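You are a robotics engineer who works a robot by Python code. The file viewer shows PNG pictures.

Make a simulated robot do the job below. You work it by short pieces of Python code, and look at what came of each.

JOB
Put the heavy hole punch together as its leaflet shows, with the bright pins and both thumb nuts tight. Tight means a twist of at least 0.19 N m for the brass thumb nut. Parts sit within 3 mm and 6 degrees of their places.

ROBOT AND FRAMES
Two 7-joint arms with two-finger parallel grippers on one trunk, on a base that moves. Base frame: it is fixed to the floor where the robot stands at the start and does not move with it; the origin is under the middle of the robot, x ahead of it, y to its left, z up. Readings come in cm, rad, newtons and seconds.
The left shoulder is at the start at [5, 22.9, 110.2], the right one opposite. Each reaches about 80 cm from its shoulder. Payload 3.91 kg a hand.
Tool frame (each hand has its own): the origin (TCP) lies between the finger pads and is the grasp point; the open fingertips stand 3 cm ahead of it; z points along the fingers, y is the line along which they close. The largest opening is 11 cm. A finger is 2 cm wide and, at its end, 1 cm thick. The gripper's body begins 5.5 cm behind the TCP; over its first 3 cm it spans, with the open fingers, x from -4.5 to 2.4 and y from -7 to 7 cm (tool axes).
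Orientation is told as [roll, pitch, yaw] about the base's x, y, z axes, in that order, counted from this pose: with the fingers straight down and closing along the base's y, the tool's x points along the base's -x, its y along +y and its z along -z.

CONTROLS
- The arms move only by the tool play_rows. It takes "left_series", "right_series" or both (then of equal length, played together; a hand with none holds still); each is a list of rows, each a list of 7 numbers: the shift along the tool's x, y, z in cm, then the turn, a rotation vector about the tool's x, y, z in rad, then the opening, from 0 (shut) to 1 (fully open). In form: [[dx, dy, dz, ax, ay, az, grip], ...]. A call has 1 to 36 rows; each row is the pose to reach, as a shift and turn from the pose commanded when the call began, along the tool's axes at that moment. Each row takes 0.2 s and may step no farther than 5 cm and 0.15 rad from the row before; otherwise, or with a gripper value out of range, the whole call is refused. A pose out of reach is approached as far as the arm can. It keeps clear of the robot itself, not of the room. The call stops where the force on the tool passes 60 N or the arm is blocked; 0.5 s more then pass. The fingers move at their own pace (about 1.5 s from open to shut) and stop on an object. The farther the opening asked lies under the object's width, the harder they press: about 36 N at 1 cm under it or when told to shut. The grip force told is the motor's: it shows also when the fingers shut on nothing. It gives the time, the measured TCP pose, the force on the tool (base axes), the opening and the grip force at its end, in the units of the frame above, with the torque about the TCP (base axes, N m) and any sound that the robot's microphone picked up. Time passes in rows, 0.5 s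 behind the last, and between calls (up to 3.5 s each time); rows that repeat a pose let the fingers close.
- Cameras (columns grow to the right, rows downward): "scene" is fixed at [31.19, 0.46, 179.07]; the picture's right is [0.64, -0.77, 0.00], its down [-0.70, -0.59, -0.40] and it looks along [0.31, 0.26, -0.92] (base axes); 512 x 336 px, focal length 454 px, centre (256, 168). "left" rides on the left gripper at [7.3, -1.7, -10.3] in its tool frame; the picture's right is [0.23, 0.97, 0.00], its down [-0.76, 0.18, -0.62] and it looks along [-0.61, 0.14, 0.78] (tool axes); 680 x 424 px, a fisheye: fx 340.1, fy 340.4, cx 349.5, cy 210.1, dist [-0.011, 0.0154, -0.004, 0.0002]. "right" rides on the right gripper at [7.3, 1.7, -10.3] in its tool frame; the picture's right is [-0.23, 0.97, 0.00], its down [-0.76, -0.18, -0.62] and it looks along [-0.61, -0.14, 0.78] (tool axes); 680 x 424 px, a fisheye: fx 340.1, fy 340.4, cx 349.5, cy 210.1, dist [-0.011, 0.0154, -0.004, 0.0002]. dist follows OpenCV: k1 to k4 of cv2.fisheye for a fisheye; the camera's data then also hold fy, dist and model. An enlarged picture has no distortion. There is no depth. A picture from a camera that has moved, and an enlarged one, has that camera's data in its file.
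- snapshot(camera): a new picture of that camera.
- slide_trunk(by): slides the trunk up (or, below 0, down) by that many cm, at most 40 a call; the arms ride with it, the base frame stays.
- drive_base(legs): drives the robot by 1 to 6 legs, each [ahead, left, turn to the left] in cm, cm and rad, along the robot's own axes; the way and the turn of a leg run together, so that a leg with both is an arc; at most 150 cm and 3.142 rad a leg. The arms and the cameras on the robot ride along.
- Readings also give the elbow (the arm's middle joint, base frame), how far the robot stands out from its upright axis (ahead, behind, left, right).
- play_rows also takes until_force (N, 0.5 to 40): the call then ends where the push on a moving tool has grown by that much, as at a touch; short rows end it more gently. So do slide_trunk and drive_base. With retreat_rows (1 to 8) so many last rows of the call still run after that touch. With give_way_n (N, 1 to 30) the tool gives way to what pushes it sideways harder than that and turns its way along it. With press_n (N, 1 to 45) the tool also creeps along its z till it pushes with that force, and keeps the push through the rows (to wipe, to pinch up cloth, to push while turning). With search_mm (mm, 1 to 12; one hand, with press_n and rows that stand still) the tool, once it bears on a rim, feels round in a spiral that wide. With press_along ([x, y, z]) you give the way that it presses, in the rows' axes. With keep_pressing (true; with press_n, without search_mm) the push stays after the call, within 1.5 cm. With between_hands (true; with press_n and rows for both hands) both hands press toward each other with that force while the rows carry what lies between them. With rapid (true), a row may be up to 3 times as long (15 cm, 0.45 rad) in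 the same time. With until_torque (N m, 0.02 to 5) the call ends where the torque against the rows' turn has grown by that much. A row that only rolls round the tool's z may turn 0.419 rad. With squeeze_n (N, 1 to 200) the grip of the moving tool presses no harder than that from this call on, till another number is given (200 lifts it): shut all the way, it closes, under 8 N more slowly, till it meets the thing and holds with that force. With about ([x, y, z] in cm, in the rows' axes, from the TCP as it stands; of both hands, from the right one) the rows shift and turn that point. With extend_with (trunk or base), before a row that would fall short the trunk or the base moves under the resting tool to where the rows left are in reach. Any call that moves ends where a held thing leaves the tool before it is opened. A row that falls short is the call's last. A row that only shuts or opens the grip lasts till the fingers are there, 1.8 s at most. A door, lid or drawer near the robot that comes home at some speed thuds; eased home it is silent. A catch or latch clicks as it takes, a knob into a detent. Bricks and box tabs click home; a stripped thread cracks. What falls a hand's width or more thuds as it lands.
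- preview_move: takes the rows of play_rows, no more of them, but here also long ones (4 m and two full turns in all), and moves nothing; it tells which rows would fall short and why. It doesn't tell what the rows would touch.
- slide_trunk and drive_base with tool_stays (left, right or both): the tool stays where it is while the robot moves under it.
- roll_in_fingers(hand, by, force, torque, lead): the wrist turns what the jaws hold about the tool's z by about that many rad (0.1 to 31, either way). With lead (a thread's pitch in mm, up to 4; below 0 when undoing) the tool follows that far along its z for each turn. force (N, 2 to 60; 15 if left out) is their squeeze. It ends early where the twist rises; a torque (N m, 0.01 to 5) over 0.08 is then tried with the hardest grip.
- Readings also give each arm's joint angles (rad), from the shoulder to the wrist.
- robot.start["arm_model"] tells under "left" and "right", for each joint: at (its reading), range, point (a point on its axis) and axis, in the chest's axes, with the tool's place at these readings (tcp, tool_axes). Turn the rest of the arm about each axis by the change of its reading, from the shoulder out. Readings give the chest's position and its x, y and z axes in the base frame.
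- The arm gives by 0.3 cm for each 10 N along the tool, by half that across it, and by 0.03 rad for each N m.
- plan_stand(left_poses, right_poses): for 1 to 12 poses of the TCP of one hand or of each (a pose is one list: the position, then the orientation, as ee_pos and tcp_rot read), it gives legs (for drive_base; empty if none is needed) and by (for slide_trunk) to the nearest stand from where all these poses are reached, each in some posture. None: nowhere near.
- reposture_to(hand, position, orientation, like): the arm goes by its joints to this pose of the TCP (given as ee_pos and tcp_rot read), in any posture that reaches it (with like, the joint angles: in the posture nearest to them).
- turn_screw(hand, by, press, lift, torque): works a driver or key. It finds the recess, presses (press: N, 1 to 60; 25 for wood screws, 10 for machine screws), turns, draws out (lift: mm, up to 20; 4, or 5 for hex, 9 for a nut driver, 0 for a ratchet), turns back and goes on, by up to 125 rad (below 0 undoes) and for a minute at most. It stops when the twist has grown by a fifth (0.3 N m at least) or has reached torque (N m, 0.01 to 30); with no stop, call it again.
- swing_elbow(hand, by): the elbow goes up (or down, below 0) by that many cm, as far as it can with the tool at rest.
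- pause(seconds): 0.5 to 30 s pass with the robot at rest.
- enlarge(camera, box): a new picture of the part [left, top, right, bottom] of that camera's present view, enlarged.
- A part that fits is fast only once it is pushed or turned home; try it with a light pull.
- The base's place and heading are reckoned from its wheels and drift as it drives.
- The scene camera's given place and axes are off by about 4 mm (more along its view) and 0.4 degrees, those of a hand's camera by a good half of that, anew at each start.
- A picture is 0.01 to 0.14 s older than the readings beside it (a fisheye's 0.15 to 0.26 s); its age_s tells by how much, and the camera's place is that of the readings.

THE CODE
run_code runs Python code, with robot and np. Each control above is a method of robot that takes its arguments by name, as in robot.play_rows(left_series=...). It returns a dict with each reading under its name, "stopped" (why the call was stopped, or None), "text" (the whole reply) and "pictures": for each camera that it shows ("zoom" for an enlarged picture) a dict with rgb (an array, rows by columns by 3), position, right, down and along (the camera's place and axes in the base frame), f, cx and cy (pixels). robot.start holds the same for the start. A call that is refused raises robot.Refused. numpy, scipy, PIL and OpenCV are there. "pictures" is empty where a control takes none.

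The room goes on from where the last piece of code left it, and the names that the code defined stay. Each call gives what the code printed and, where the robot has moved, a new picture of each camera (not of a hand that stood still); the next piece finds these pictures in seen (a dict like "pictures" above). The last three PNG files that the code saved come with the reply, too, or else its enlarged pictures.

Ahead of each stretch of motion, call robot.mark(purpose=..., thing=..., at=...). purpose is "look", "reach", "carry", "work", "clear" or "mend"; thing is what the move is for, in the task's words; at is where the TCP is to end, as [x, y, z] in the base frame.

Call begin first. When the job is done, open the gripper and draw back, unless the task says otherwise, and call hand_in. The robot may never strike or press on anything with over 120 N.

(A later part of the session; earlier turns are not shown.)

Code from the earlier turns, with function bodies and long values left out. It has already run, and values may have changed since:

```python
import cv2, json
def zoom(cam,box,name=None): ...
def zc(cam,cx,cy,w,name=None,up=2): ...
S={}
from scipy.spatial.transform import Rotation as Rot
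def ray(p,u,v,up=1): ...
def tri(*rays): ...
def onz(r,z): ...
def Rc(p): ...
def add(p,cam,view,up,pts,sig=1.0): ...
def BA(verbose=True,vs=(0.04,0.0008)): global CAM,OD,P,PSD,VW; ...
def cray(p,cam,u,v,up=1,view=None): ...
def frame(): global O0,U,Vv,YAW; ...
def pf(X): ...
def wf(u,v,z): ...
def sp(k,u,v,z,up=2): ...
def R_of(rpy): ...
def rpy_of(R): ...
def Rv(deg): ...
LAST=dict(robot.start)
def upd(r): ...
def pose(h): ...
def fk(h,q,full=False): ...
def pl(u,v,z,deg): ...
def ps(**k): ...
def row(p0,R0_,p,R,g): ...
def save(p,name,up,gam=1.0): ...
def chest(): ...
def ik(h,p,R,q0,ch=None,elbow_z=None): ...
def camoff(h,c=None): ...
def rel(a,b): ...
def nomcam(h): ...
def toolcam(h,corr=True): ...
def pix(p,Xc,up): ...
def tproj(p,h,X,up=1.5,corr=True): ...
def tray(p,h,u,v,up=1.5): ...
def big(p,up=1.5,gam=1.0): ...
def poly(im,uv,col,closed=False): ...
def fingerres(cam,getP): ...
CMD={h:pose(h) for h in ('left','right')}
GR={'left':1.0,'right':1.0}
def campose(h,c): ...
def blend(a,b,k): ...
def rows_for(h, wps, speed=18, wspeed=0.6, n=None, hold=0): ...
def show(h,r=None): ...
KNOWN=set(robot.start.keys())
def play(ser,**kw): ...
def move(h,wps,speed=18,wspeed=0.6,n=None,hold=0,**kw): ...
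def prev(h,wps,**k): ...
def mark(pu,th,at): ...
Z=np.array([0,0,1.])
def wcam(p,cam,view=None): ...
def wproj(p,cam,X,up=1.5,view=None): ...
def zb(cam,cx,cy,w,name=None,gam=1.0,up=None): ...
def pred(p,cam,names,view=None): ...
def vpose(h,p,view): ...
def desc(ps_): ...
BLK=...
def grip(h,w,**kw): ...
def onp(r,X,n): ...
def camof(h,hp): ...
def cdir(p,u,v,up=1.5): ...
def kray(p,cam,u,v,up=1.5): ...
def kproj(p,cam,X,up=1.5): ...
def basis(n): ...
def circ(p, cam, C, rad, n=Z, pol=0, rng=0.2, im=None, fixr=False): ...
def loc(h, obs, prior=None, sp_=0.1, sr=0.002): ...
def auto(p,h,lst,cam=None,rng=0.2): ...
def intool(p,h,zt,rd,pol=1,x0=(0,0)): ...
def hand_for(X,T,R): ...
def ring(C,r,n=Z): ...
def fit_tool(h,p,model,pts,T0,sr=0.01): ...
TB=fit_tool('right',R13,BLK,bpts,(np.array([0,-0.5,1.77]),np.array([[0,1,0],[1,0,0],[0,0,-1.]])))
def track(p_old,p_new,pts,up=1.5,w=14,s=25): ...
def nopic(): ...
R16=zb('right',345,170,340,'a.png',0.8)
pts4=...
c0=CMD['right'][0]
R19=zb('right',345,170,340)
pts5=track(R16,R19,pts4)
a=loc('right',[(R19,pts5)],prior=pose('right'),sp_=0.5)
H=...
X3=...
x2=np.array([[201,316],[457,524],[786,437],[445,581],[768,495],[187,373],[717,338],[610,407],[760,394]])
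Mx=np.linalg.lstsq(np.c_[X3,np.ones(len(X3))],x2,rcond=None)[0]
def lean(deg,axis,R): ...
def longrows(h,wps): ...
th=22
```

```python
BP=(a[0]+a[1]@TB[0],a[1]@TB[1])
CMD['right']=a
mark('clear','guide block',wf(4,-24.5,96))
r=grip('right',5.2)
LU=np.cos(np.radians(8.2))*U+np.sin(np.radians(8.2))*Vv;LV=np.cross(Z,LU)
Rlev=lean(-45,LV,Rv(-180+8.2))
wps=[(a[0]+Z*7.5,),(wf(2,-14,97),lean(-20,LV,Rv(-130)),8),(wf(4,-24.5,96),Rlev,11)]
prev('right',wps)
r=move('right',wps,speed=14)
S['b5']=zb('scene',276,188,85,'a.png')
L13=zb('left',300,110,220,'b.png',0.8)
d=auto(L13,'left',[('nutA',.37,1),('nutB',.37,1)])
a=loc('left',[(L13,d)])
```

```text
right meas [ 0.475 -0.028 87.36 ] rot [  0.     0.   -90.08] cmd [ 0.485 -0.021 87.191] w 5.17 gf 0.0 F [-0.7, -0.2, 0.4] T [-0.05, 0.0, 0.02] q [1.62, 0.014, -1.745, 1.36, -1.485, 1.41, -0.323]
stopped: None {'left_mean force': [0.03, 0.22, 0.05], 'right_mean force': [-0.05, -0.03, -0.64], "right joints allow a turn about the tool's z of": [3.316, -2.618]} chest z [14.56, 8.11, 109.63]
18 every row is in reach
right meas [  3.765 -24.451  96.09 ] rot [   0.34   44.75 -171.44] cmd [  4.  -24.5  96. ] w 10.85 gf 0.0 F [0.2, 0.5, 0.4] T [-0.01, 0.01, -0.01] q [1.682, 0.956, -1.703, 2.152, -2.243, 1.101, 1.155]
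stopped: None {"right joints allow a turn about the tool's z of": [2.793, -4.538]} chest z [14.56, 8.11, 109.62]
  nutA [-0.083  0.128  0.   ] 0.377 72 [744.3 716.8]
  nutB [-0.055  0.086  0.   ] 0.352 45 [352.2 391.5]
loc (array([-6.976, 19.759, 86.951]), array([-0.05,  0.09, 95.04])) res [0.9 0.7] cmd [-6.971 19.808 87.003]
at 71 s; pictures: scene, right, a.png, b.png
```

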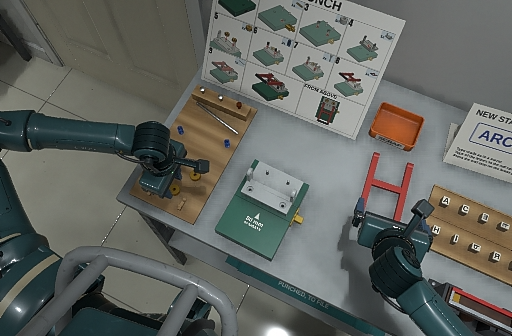

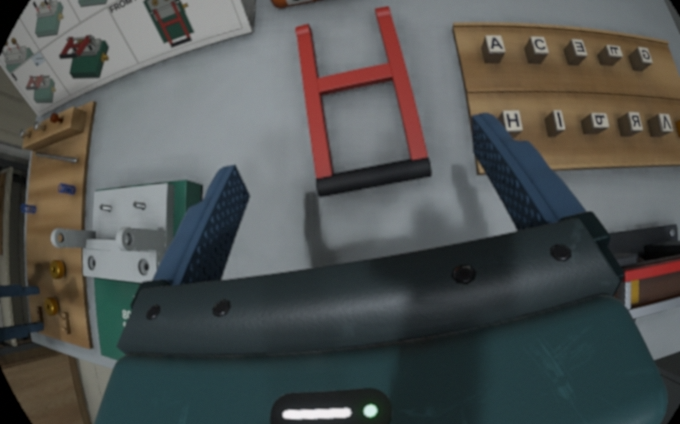

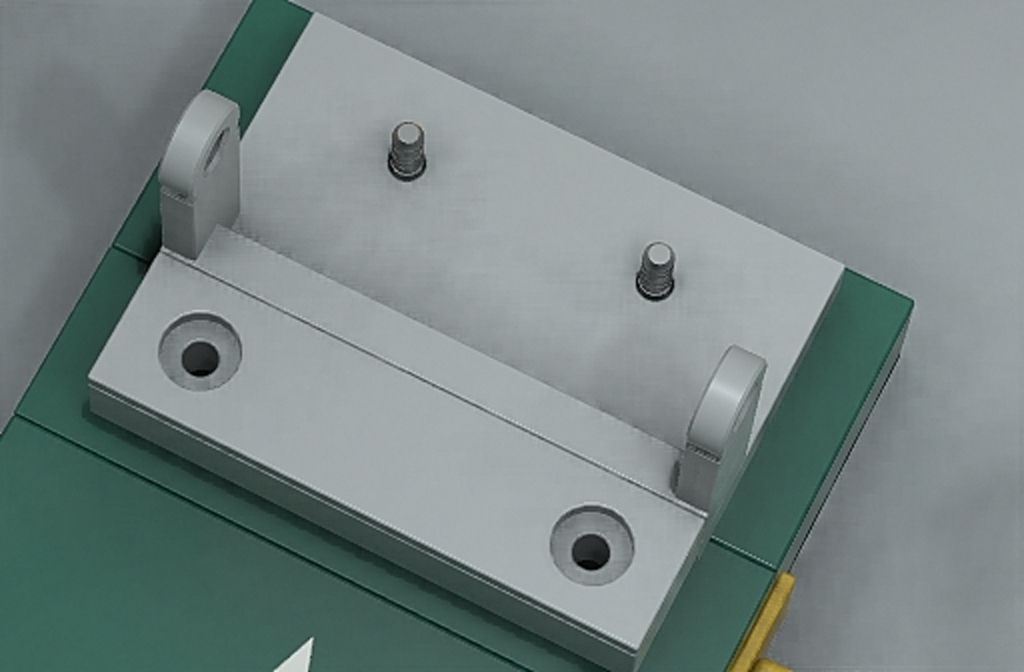

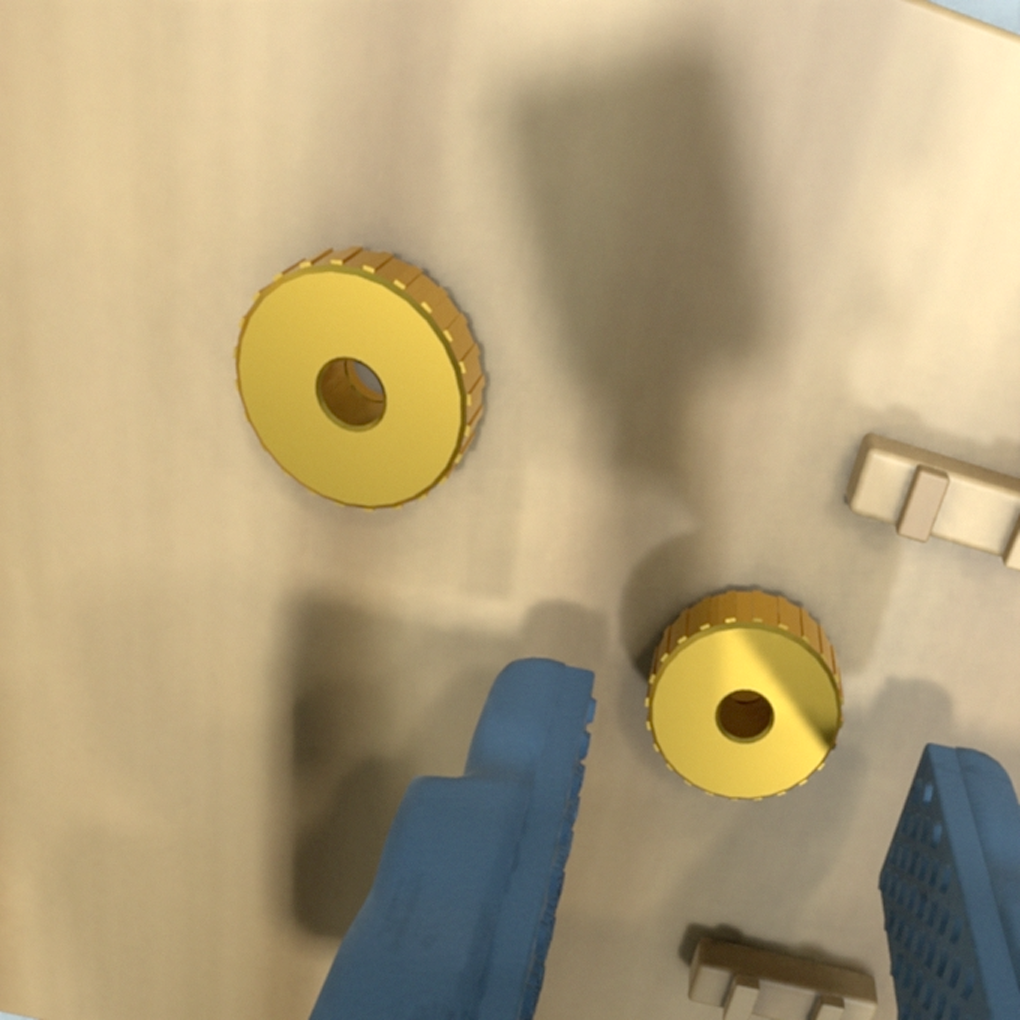

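```python
for n in BLK: P['k'+n]=BP[0]+BP[1]@BLK[n]
sc=wcam(S['b5'],'scene')
for n in ('ks1','ks2'): print(n,pf(P[n]),pf(circ(S['b5'],sc,P[n],0.77,pol=1,rng=0.08)[0]))
for n,uv in dict(kf1=(88,377),kf2=(638,650),kc1=(314,13),kc2=(846,266)).items(): print(n,pf(P[n]),pf(sp('b5',*uv,P[n][2])))
CMD['left']=(a[0],blend(CMD['left'],a,0.5)[1])
gN=P['nutA']+Z*(3.1-1.0)
mark('reach','brass thumb nut',gN)
r=move('left',[(gN,Rv(95))],speed=6)
r=grip('left',0,squeeze_n=15)
L15=zb('left',300,120,240)
d=auto(L15,'left',[('nutB',.37,1),('nutA',.37,1)])
a=loc('left',[(L15,{'nutB':d['nutB']})],sp_=0.05)
nT=intool(L15,'left',a[0][2]-P['nutA'][2],.37)
assert 2.3<LAST['left_width']<2.8
NH=1.58
tg=hand_for(P['stR']+Z*NH,nT,Rv(100))
mark('carry','brass thumb nut',tg)
r=move('left',[(gN+Z*6,),(wf(1,6,94.6),),(tg+Z*4.3,Rv(100)),(tg+Z*0.6,Rv(100))],speed=14)
L16=zb('left',360,150,300,'a.png',0.8);pred(L16,'left',['stL','ks1','ks2','kf1','kf2','kc1','kc2','BR','lnRR','lnFR','tri'])
R20=zb('right',125,215,90,'b.png',0.8)
```

```text
ks1 [-0.01   3.988 85.364] [-0.019  3.999 85.364]
ks2 [-0.021 -4.01  85.371] [-0.018 -3.995 85.371]
kf1 [-1.376  5.545 85.36 ] [-1.399  5.574 85.36 ]
kf2 [-1.397 -5.575 85.37 ] [-1.39  -5.605 85.37 ]
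kc1 [ 7.555  5.551 83.963] [ 7.52   5.576 83.963]
kc2 [ 7.561 -5.604 83.973] [ 7.554 -5.614 83.973]
left meas [-7.119 19.919 84.22 ] rot [ 0.    0.23 94.98] cmd [-6.971 19.808 84.253] w 3.7 gf 0.0 F [0.4, 0.0, 1.1] T [-0.01, 0.03, -0.01] q [1.6, 1.159, -1.843, 2.187, -1.702, 1.363, -0.358]
stopped: None {"left joints allow a turn about the tool's z of": [2.618, -3.316]} chest z [14.56, 8.11, 109.62]
left meas [-7.131 19.911 84.22 ] rot [ 0.    0.23 94.98] cmd [-6.971 19.808 84.253] w 2.38 gf 12.9 F [-0.9, 0.2, 0.1] T [-0.02, 0.0, 0.01] q [1.6, 1.159, -1.843, 2.187, -1.702, 1.363, -0.356]
stopped: None {'left_mean force': [-0.19, 0.2, 0.16], 'right_mean force': [-0.05, 0.02, -0.09], "left joints allow a turn about the tool's z of": [2.618, -3.316]} chest z [14.56, 8.1, 109.62]
  nutB [-0.101 -0.081  0.   ] 0.346 46 [304.9 437.8]
  nutA [-0.049 -0.035  0.   ] 0.369 59 [729.5 769.8]
loc (array([-6.953, 19.791, 84.203]), array([ 0.02,  0.06, 94.97])) res [0.3] cmd [-6.971 19.808 84.253]
in tool [-0.063 -0.006  2.05 ] 0.371 58
left meas [ 5.381 -2.561 89.54 ] rot [-0.11  0.06 99.79] cmd [ 5.616 -2.65  89.543] w 2.38 gf 13.0 F [0.2, 0.4, -0.3] T [0.02, -0.01, -0.02] q [1.644, 0.319, -1.717, 1.435, -1.485, 1.456, -0.206]
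stopped: None {"left joints allow a turn about the tool's z of": [2.793, -3.142]} chest z [14.54, 8.15, 109.86]
{'stL': (367, 772), 'ks1': (583, 890), 'ks2': (790, 606), 'kf1': (604, 946), 'kf2': (912, 560), 'kc1': (250, 800), 'kc2': (425, 321), 'BR': (435, 210), 'lnRR': (753, 360), 'lnFR': (931, 444), 'tri': (772, 736)}
at 77 s; pictures: scene, left, a.png, b.png
```

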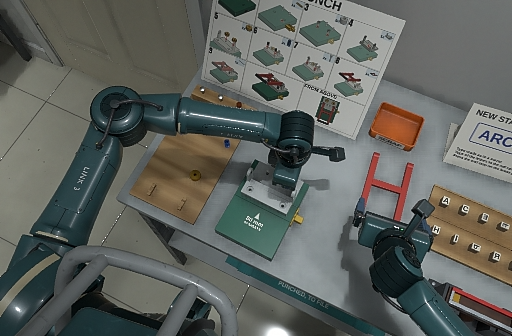

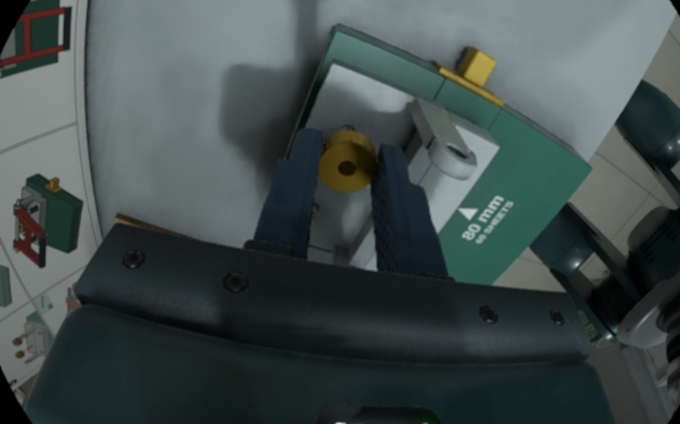

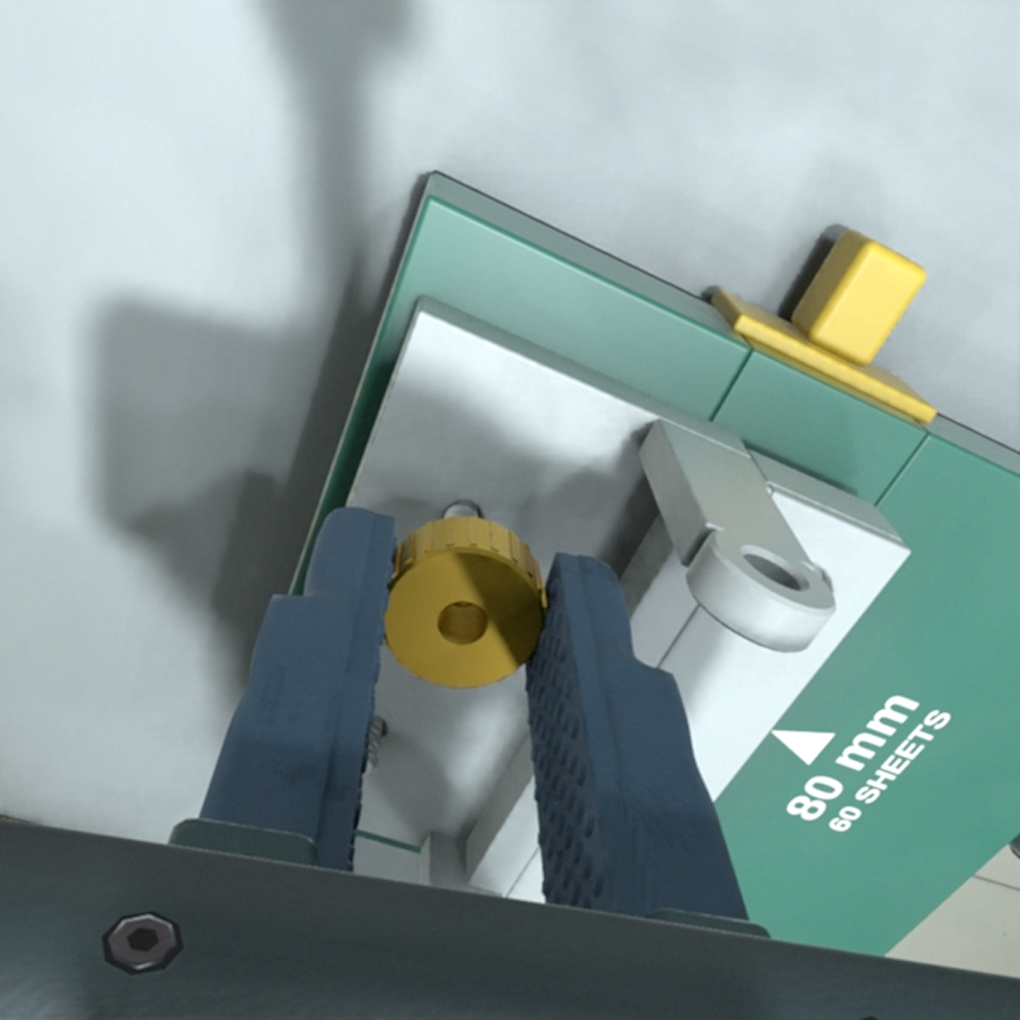

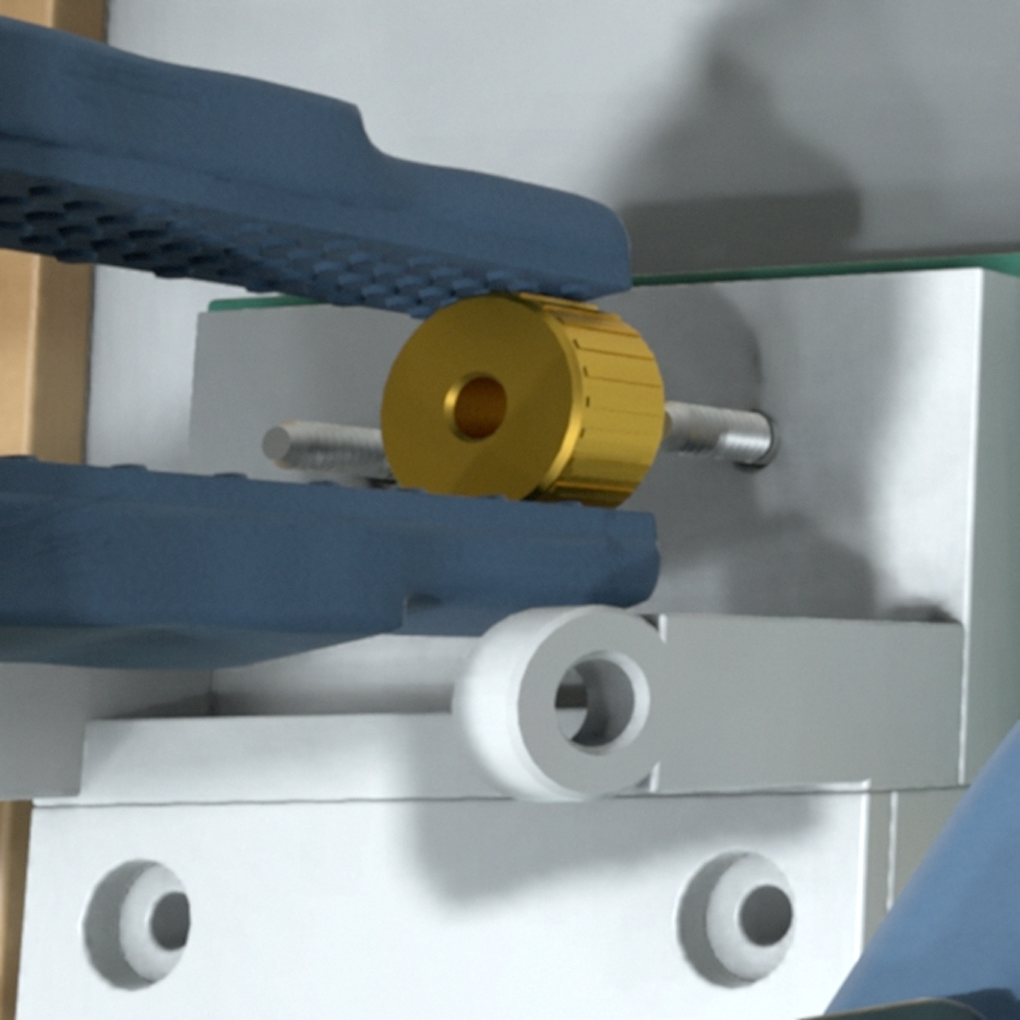

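```python
P['kearR']=P['kearRi']-0.64*Vv
pts=dict(BR=(431,197),kc2=(421,311),kf2=(911,552),lnRR=(752,348),lnFR=(929,431),tri=(771,731),triR=(838,733),triL=(808,766),kearR=(776,568))
a=loc('left',[(L16,pts)])
nT=intool(L16,'left',nT[2],.37,x0=nT[:2]);print('nut top',pf(a[0]+a[1]@nT),'stud',pf(P['stR']))
RW=loc('right',[(R20,dict(ks1=(136,925),ks2=(735,919),stL=(277,444),kc2=(981,268),kc1=(197,313),kearR=(602,702)))],sp_=0.3)
RC=camof('right',RW)
X,e=tri(kray(R20,RC,477,406),kray(L16,camof('left',a),462,622));print(pf(X),e,pf(onz(kray(R20,RC,477,406),(a[0]+a[1]@nT)[2])))
print('stud foot',pf(onz(kray(R20,RC,754,440),83.965)),kproj(L16,camof('left',a),P['kh2']))
print('seat floor',pf(onp(kray(R20,RC,766,915),P['ks2'],Vv)),circ(R20,RC,P['kearR'],0.5,n=Vv,rng=0.04),circ(R20,RC,P['kearR']+0.08*Vv,0.42,n=Vv,rng=0.04,pol=1))
```

```text
loc (array([ 5.582, -2.612, 89.608]), array([-0.05,  0.1 , 99.85])) res [0.5 0.8 0.6 0.8 2.5 0.6 1.1 0.9 0.3] cmd [ 5.616 -2.65  89.543]
in tool [-0.051 -0.005  2.05 ] 0.379 71
nut top [ 5.581 -2.564 87.558] stud [ 5.611 -2.587 85.313]
loc (array([  3.824, -24.464,  95.915]), array([   0.36,   44.78, -171.56])) res [0.5 0.6 0.6 0.6 1.1 2.4] cmd [  4.  -24.5  96. ]
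[ 5.58  -2.524 87.433] [0.024, 0.024] [ 5.574 -2.69  87.558]
stud foot [ 5.604 -2.583 83.965] [[463.821 515.534]]
seat floor [-0.003 -4.01  84.971] (array([61.451, 15.398, 88.68 ]), np.float64(0.508), 53) (array([61.433, 15.476, 88.69 ]), np.float64(0.426), 65)
at 77 s; pictures: none, as the robot has not moved
```

```python
CMD['left']=(a[0],blend(CMD['left'],a,0.5)[1]);c0=a[0]+0.02*U-0.04*Vv
r=move('left',[(c0-0.3*Z,),(c0-1.9*Z,)],speed=1.0,until_force=5)
L19=zb('left',360,150,300);pts2=track(L16,L19,pts,s=40);a=loc('left',[(L19,pts2)],prior=pose('left'),sp_=0.5)
nT2=intool(L19,'left',nT[2],.37,x0=nT[:2]);print('nut top',pf(a[0]+a[1]@nT2))
R20=zb('right',125,215,90,'b.png',0.8)
```

```text
left meas [ 5.55  -2.586 87.92 ] rot [-0.23  0.06 99.79] cmd [ 5.55  -2.586 87.92 ] w 2.38 gf 13.1 F [0.1, -0.4, 0.2] T [0.02, -0.03, -0.02] q [1.62, 0.316, -1.73, 1.431, -1.506, 1.431, -0.206]
stopped: stopped in row 12 (left hand): the force on the tool changed by as much as was asked; the commanded pose now lies on the row's line, as far along as the tool got {"left joints allow a turn about the tool's z of": [2.793, -3.142], 'stopped in row 12 (left hand)': "the force on the tool changed by as much as was asked; the commanded pose now lies on the row's line, as far along as the tool got"} chest z [14.53, 8.15, 109.85]
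lost kearR
loc (array([ 5.621, -2.61 , 87.962]), array([-0.24,  0.12, 99.73])) res [0.6 0.7 0.8 1.1 3.5 4.1 0.5 1.3] cmd [ 5.55  -2.586 87.92 ]
in tool [-0.027 -0.013  2.05 ] 0.372 53
nut top [ 5.638 -2.584 85.912]
at 80 s; pictures: scene, left, b.png
```

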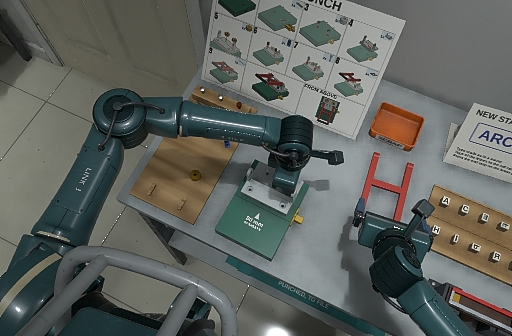

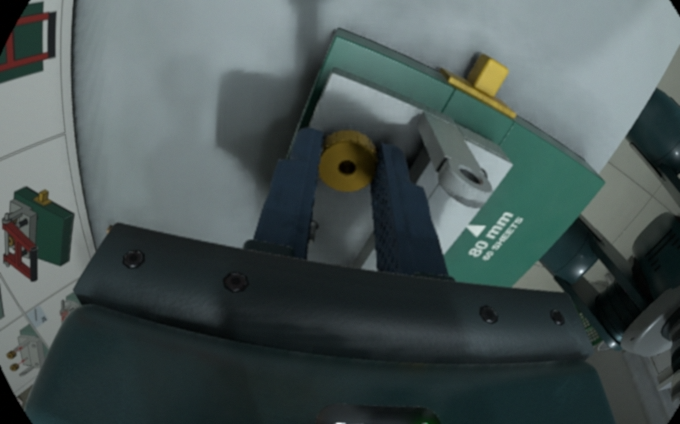

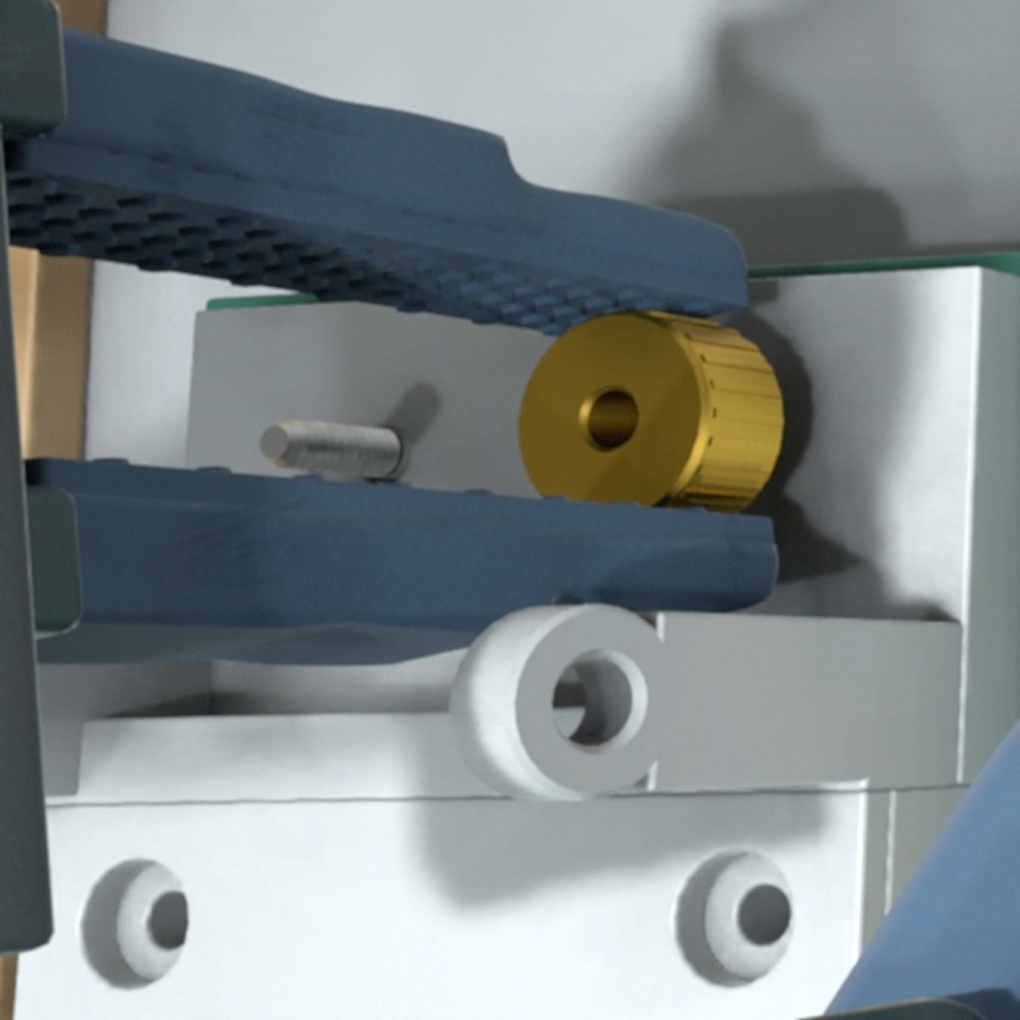

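```python
mark('work','brass thumb nut',a[0]-0.35*Z)
t0=LAST['time_s']
r=upd(robot.roll_in_fingers(hand='left',by=3.0,force=12,torque=0.3,lead=1.0));print(r['stopped'],{k:v for k,v in r.items() if k not in KNOWN},r['time_s']-t0);CMD['left']=pose('left');show('left')
R20=zb('right',125,215,90,'b.png',0.8)
```

```text
None {'left_mean force': [0.39, 0.04, 0.1], 'right_mean force': [0.09, -0.05, 0.01], 'fingers rolled': 3.002, 'strokes': 4} 14.300000000000011
left meas [ 5.499 -2.585 87.89 ] rot [ 0.23  0.06 49.14] cmd [ 5.499 -2.585 87.89 ] w 3.75 gf 0.1 F [1.3, 0.3, 0.5] T [0.02, -0.04, -0.01] q [1.557, 0.319, -1.642, 1.421, -1.569, 1.494, -1.094]
at 94 s; pictures: scene, left, b.png
```

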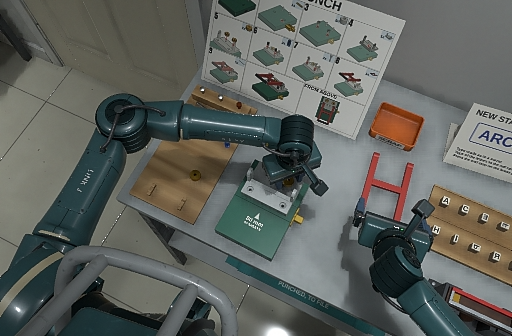

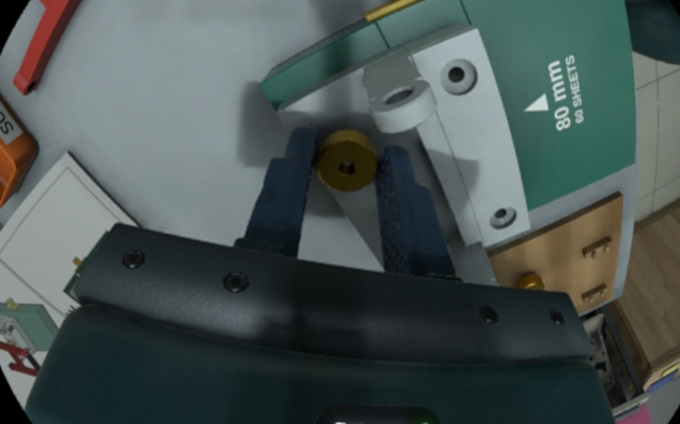

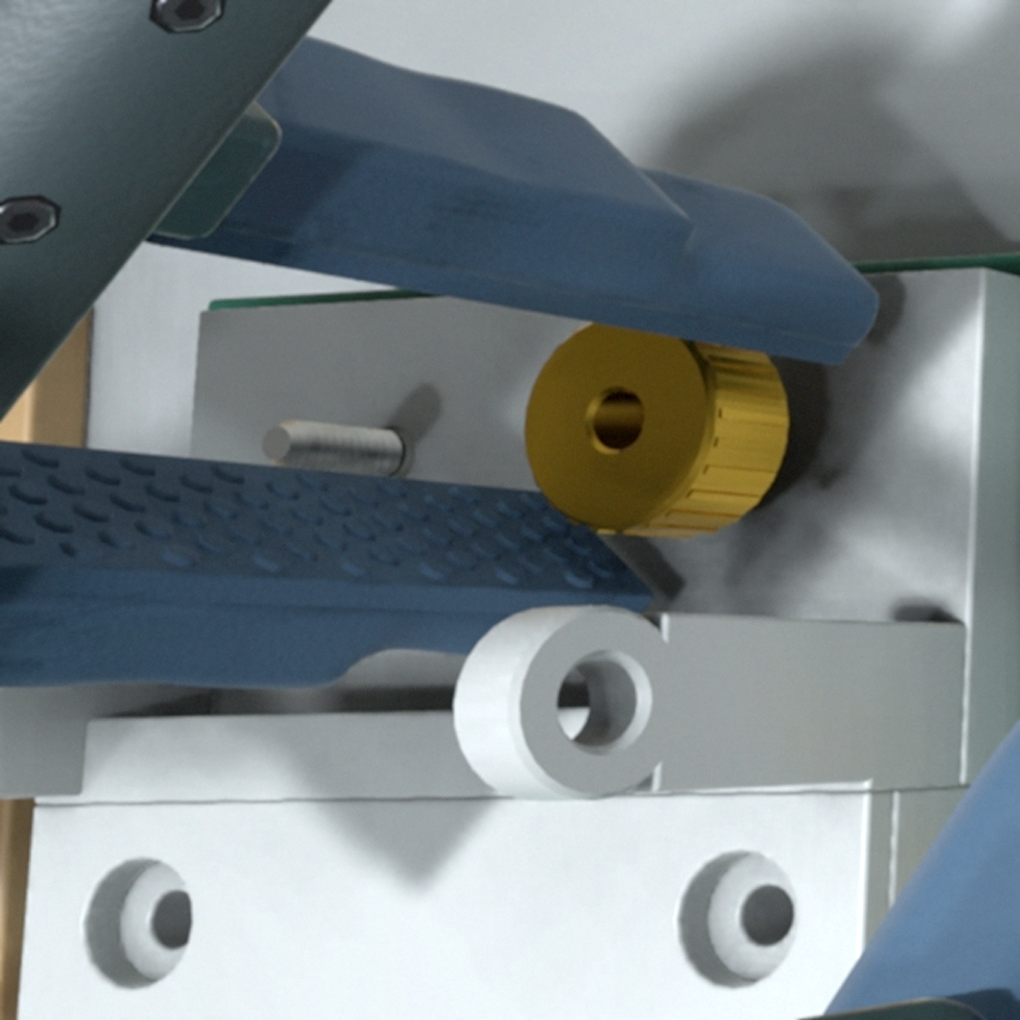

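```python
R20ref=R20;refp=dict(ks1=(138,926),ks2=(736,920),stL=(277,444),kc2=(983,268),kearR=(603,703))
def nutz(stud,z0,name=None):
    p=zb('right',125,215,90,name,0.8);tp=track(R20ref,p,{k:refp[k] for k in ('ks2','kearR','kc2')},w=30,s=10)
    off=np.median([np.array(tp[k])-refp[k] for k in tp],axis=0)+[1,1] if tp else np.zeros(2)
    X=P[stud].copy();X[2]=z0;C,rr,ok=circ(p,RC,X,0.37,pol=0,rng=0.3);uv=kproj(p,RC,C)[0]-off
    Y=onp(kray(p,RC,*uv),P[stud],Vv);print('nut top',pf(Y),rr,ok,uv,off);return Y[2]
zn=nutz('stR',85.85)
L19=zb('left',348,160,100,'a.png',0.7);print(intool(L19,'left',2.05,.37))
```

```text
nut top [ 5.648 -2.587 85.807] 0.328 71 [617.792 418.699] [1.009 0.994]
in tool [ 0.005 -0.007  2.05 ] 0.335 53
[ 0.005 -0.007  2.05 ]
at 94 s; pictures: a.png
```

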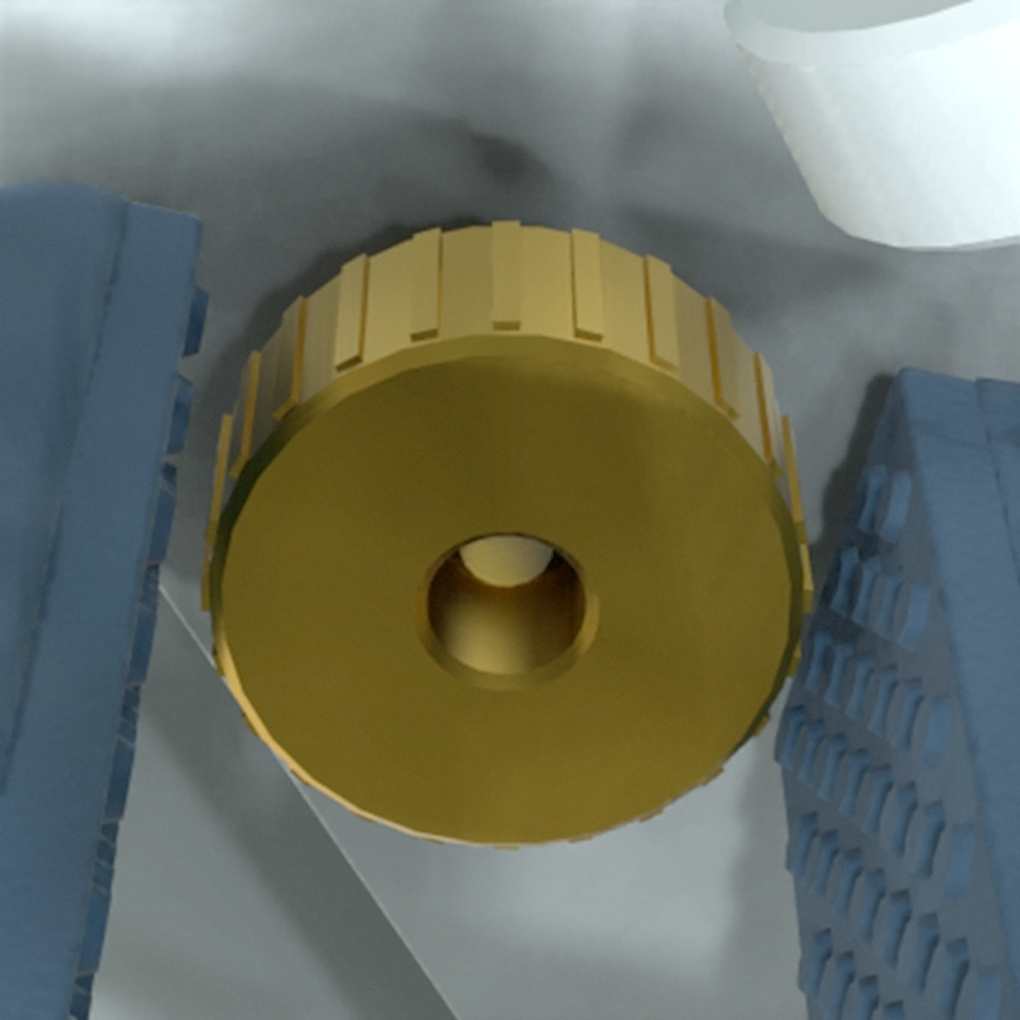

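```python
def yawnow(h='left'): return desc(pose(h))[1][2]
def qplay(h,rows,**kw):
    r=upd(robot.play_rows(**{h+'_series':rows},**kw));GR[h]=rows[-1][6];CMD[h]=pose(h);return r
def ease(n):
    v=np.minimum(1,np.minimum(np.arange(1,n+1),np.arange(n,0,-1))/1.6);return np.cumsum(v)/v.sum()
def back_and_grip(y_hi,sq,wo=3.1):
    ang=-np.radians((y_hi-yawnow()+90)%360-90);n=int(np.ceil(abs(ang)/0.40+0.75));g=wo/11
    rows=([[0,0,0,0,0,0,g]] if LAST['left_width']<2.8 else [])+[[0,0,0,0,0,float(ang*s),g] for s in ease(n)]+[[0,0,0,0,0,float(ang),0]]
    r=qplay('left',rows,squeeze_n=sq)
    if r['stopped']: print('back stopped',r['stopped'])
    return r
def turn(y_lo,ut=0.12,step=0.36,lead=0.1):
    ang=np.radians((yawnow()-y_lo+90)%360-90);n=int(np.ceil(ang/step+0.75));y0=yawnow()
    r=qplay('left',[[0,0,float(lead*ang*s/2/np.pi),0,0,float(ang*s),0] for s in ease(n)],until_torque=ut)
    print('t',r['time_s'],'turned',round((y0-yawnow()+90)%360-90,1),pf(pose('left')[0]),'w',r['left_width'],r['left_gripper_force'],'F',r['left_ft_force'],'T',r['left_wrist_torque'],r['stopped'],{k:v for k,v in r.items() if 'sound' in k or 'hear' in k})
    return r
for i in range(3):
    if back_and_grip(110,10)['stopped']: break
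    if turn(-20)['stopped']: break
L19=zb('left',348,160,100,'a.png',0.7);print(intool(L19,'left',2.05,.37))
R21=zb('right',125,215,90,'b.png',0.8)
```

```text
t 98.0 turned 130.2 [ 5.465 -2.599 87.89 ] w 2.34 9.9 F [0.3, 0.5, -0.2] T [0.0, -0.04, 0.01] None {}
t 103.2 turned 130.4 [ 5.536 -2.552 87.97 ] w 2.42 6.8 F [0.2, -1.1, 0.6] T [0.02, 0.05, 0.02] None {}
t 108.4 turned 131.1 [ 5.499 -2.535 87.96 ] w 2.41 6.9 F [-1.9, 1.1, 0.5] T [0.03, 0.04, 0.02] None {}
in tool [-0.104 -0.     2.05 ] 0.367 41
[-0.104 -0.     2.05 ]
at 108 s; pictures: scene, left, a.png, b.png
```

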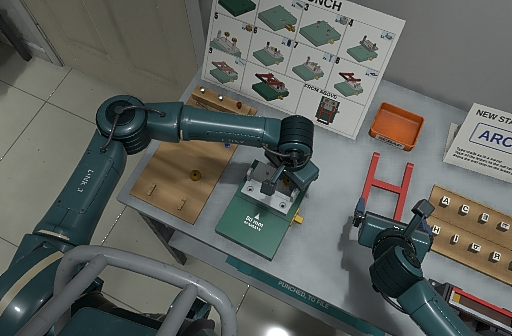

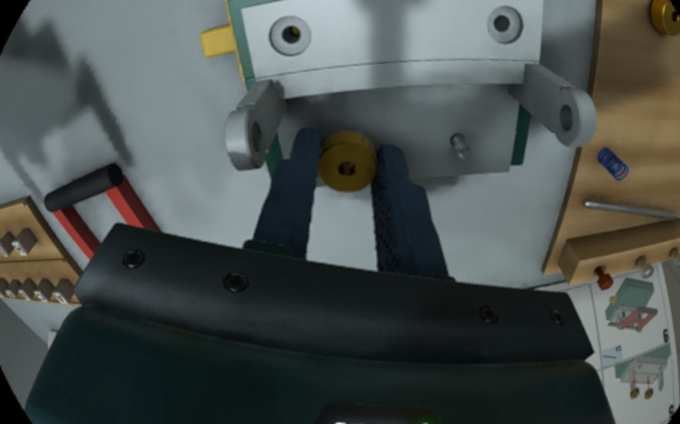

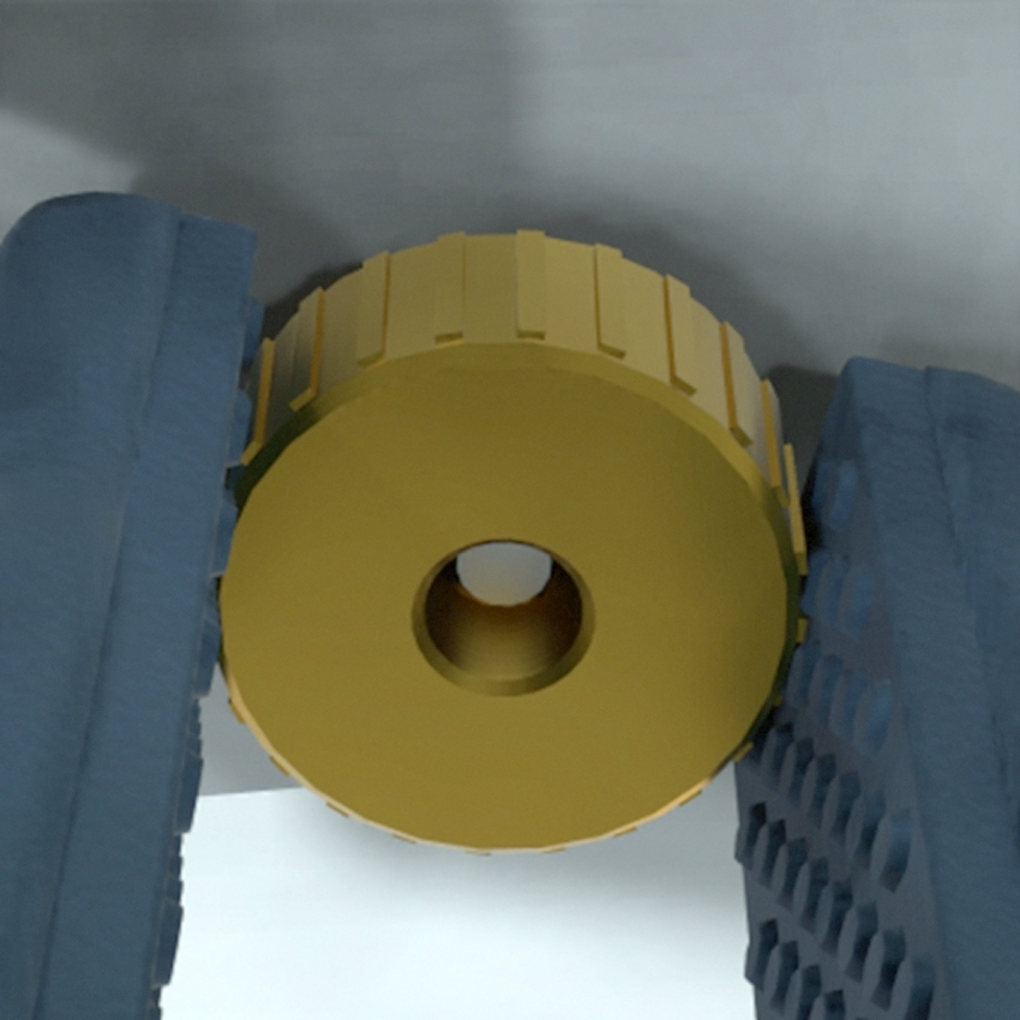

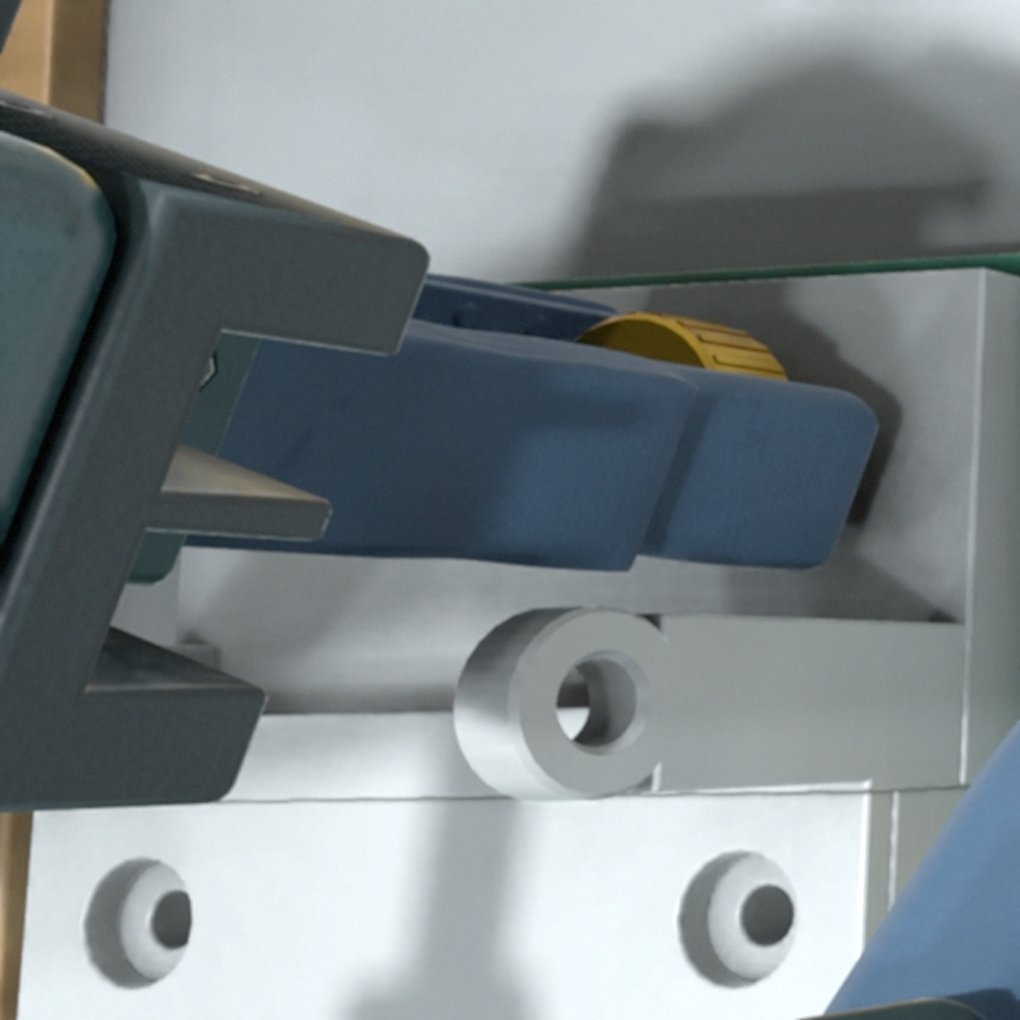

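```python
for i in range(8):
    if back_and_grip(110,10)['stopped']: break
    if turn(-20)['stopped']: break
L19=zb('left',348,160,100,'a.png',0.7);print(intool(L19,'left',2.05,.37),yawnow())
```

```text
t 113.5 turned 130.1 [ 5.507 -2.546 87.95 ] w 2.36 9.6 F [-1.4, 2.3, 0.6] T [0.01, 0.04, 0.01] None {}
t 118.7 turned 130.0 [ 5.492 -2.472 87.86 ] w 2.45 8.8 F [-0.9, 0.2, -0.6] T [0.05, 0.01, -0.01] None {}
t 123.9 turned 130.7 [ 5.5   -2.484 87.88 ] w 2.32 9.1 F [0.7, 0.6, 2.3] T [0.0, -0.01, 0.05] None {}
t 128.9 turned 130.3 [ 5.622 -2.581 87.71 ] w 2.41 7.8 F [0.9, 0.0, -0.2] T [-0.01, -0.02, 0.05] None {}
t 134.0 turned 130.3 [ 5.63  -2.592 87.72 ] w 2.41 7.1 F [-0.4, 0.4, -0.2] T [0.02, 0.0, 0.02] None {}
t 139.3 turned 129.8 [ 5.622 -2.581 87.62 ] w 2.37 9.7 F [0.1, 0.1, 0.0] T [0.08, 0.04, 0.02] None {}
t 145.1 turned 129.8 [ 5.588 -2.645 87.66 ] w 2.35 6.5 F [0.1, 0.0, 0.7] T [-0.01, 0.01, 0.07] None {}
t 151.6 turned 130.0 [ 5.422 -2.559 87.67 ] w 2.39 8.1 F [-0.6, 0.3, -1.0] T [-0.01, 0.0, 0.05] None {}
in tool [-0.098  0.005  2.05 ] 0.373 55
[-0.098  0.005  2.05 ] -19.84
at 152 s; pictures: scene, left, a.png
```

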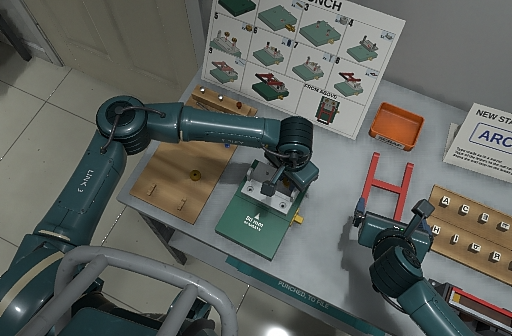

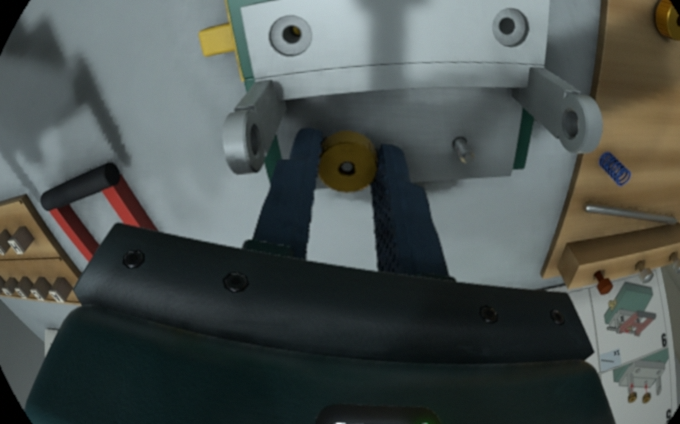

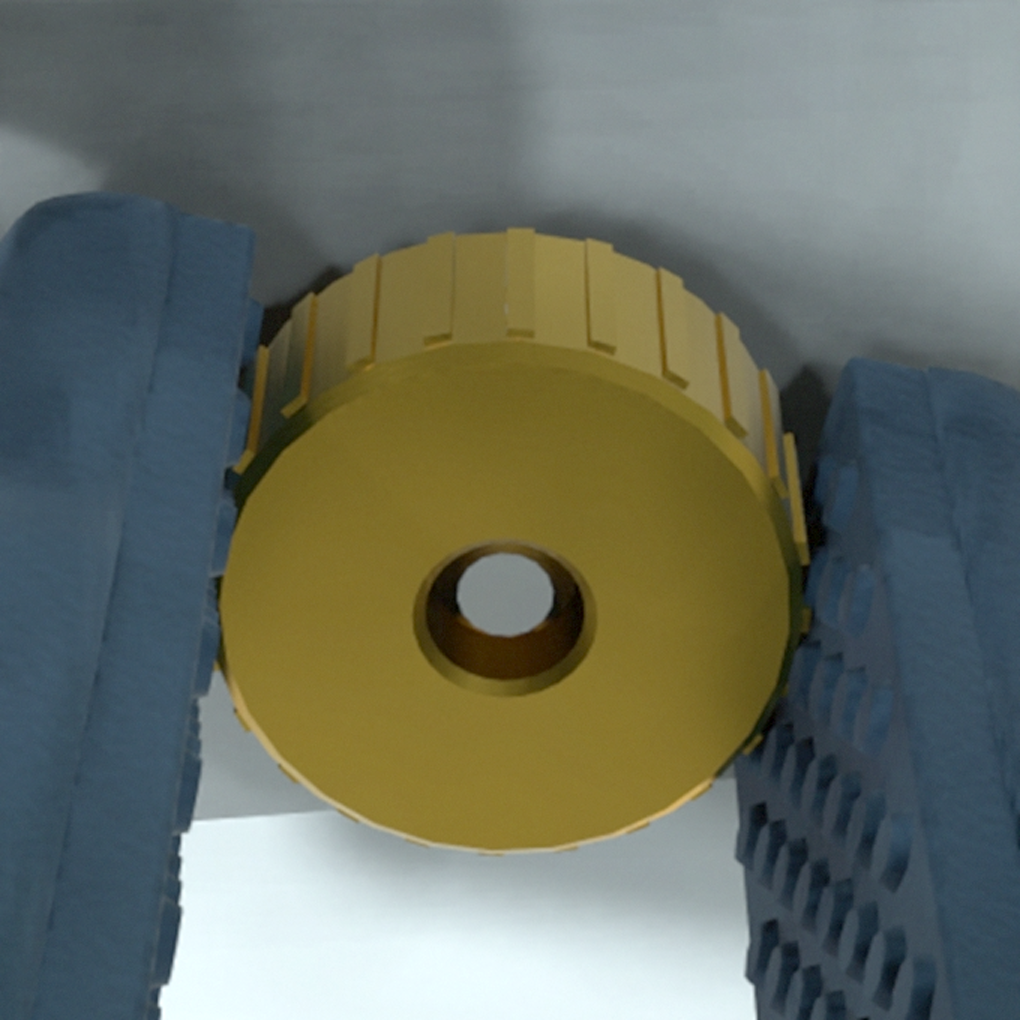

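```python
r=back_and_grip(110,200);print(r['left_wrist_torque'],r['left_gripper_force'],r['left_width'])
La=zb('left',348,160,100,'a.png',0.7)
r=turn(-20,ut=0.28,step=0.1)
Lb=zb('left',348,160,100,'b.png',0.7);print(r['text'])
```

```text
[-0.02, 0.03, 0.04] 36.1 2.35
t 155.7 turned 10.9 [ 5.434 -2.603 87.67 ] w 2.34 36.2 F [0.3, -0.4, 0.3] T [0.01, -0.04, -0.07] stopped in row 3 (left hand): the torque grew by the amount asked; the commanded pose is now the measured one {}
time_s: 155.7
left_ee_pos: [63.82, 18.95, 87.67]
left_tcp_rot: [0.006, 0.002, 1.937]
left_ft_force: [0.3, -0.4, 0.3]
left_wrist_torque: [0.01, -0.04, -0.07]
left_width: 2.34
left_gripper_force: 36.2
left_joint angles: [1.555, 0.319, -1.635, 1.421, -1.569, 1.499, -0.223]
left_elbow: [45.83, 42.92, 108.87]
right_ee_pos: [66.58, -2.77, 96.0]
right_tcp_rot: [0.004, 0.782, -2.788]
right_ft_force: [0.6, -0.4, 0.6]
right_wrist_torque: [0.0, 0.02, 0.0]
right_width: 10.85
right_gripper_force: 0.1
right_joint angles: [1.7, 0.956, -1.709, 2.15, -2.229, 1.103, 1.15]
right_elbow: [44.36, -35.75, 111.3]
left joints allow a turn about the tool's z of: [2.618, -3.142]
trunk travel left (down, up): [-31.3, 19.0]
robot x, y, heading: [14.47, 7.99, 0.118]
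stands out: [56.3, 29.5, 36.9, 53.2]
chest position: [14.54, 8.26, 109.31]
chest axes: [[0.993, 0.1181, 0.0], [-0.1181, 0.993, 0.0], [0.0, 0.0, 1.0]]
stopped in row 3 (left hand): the torque grew by the amount asked; the commanded pose is now the measured one
at 156 s; pictures: scene, left, a.png, b.png
```

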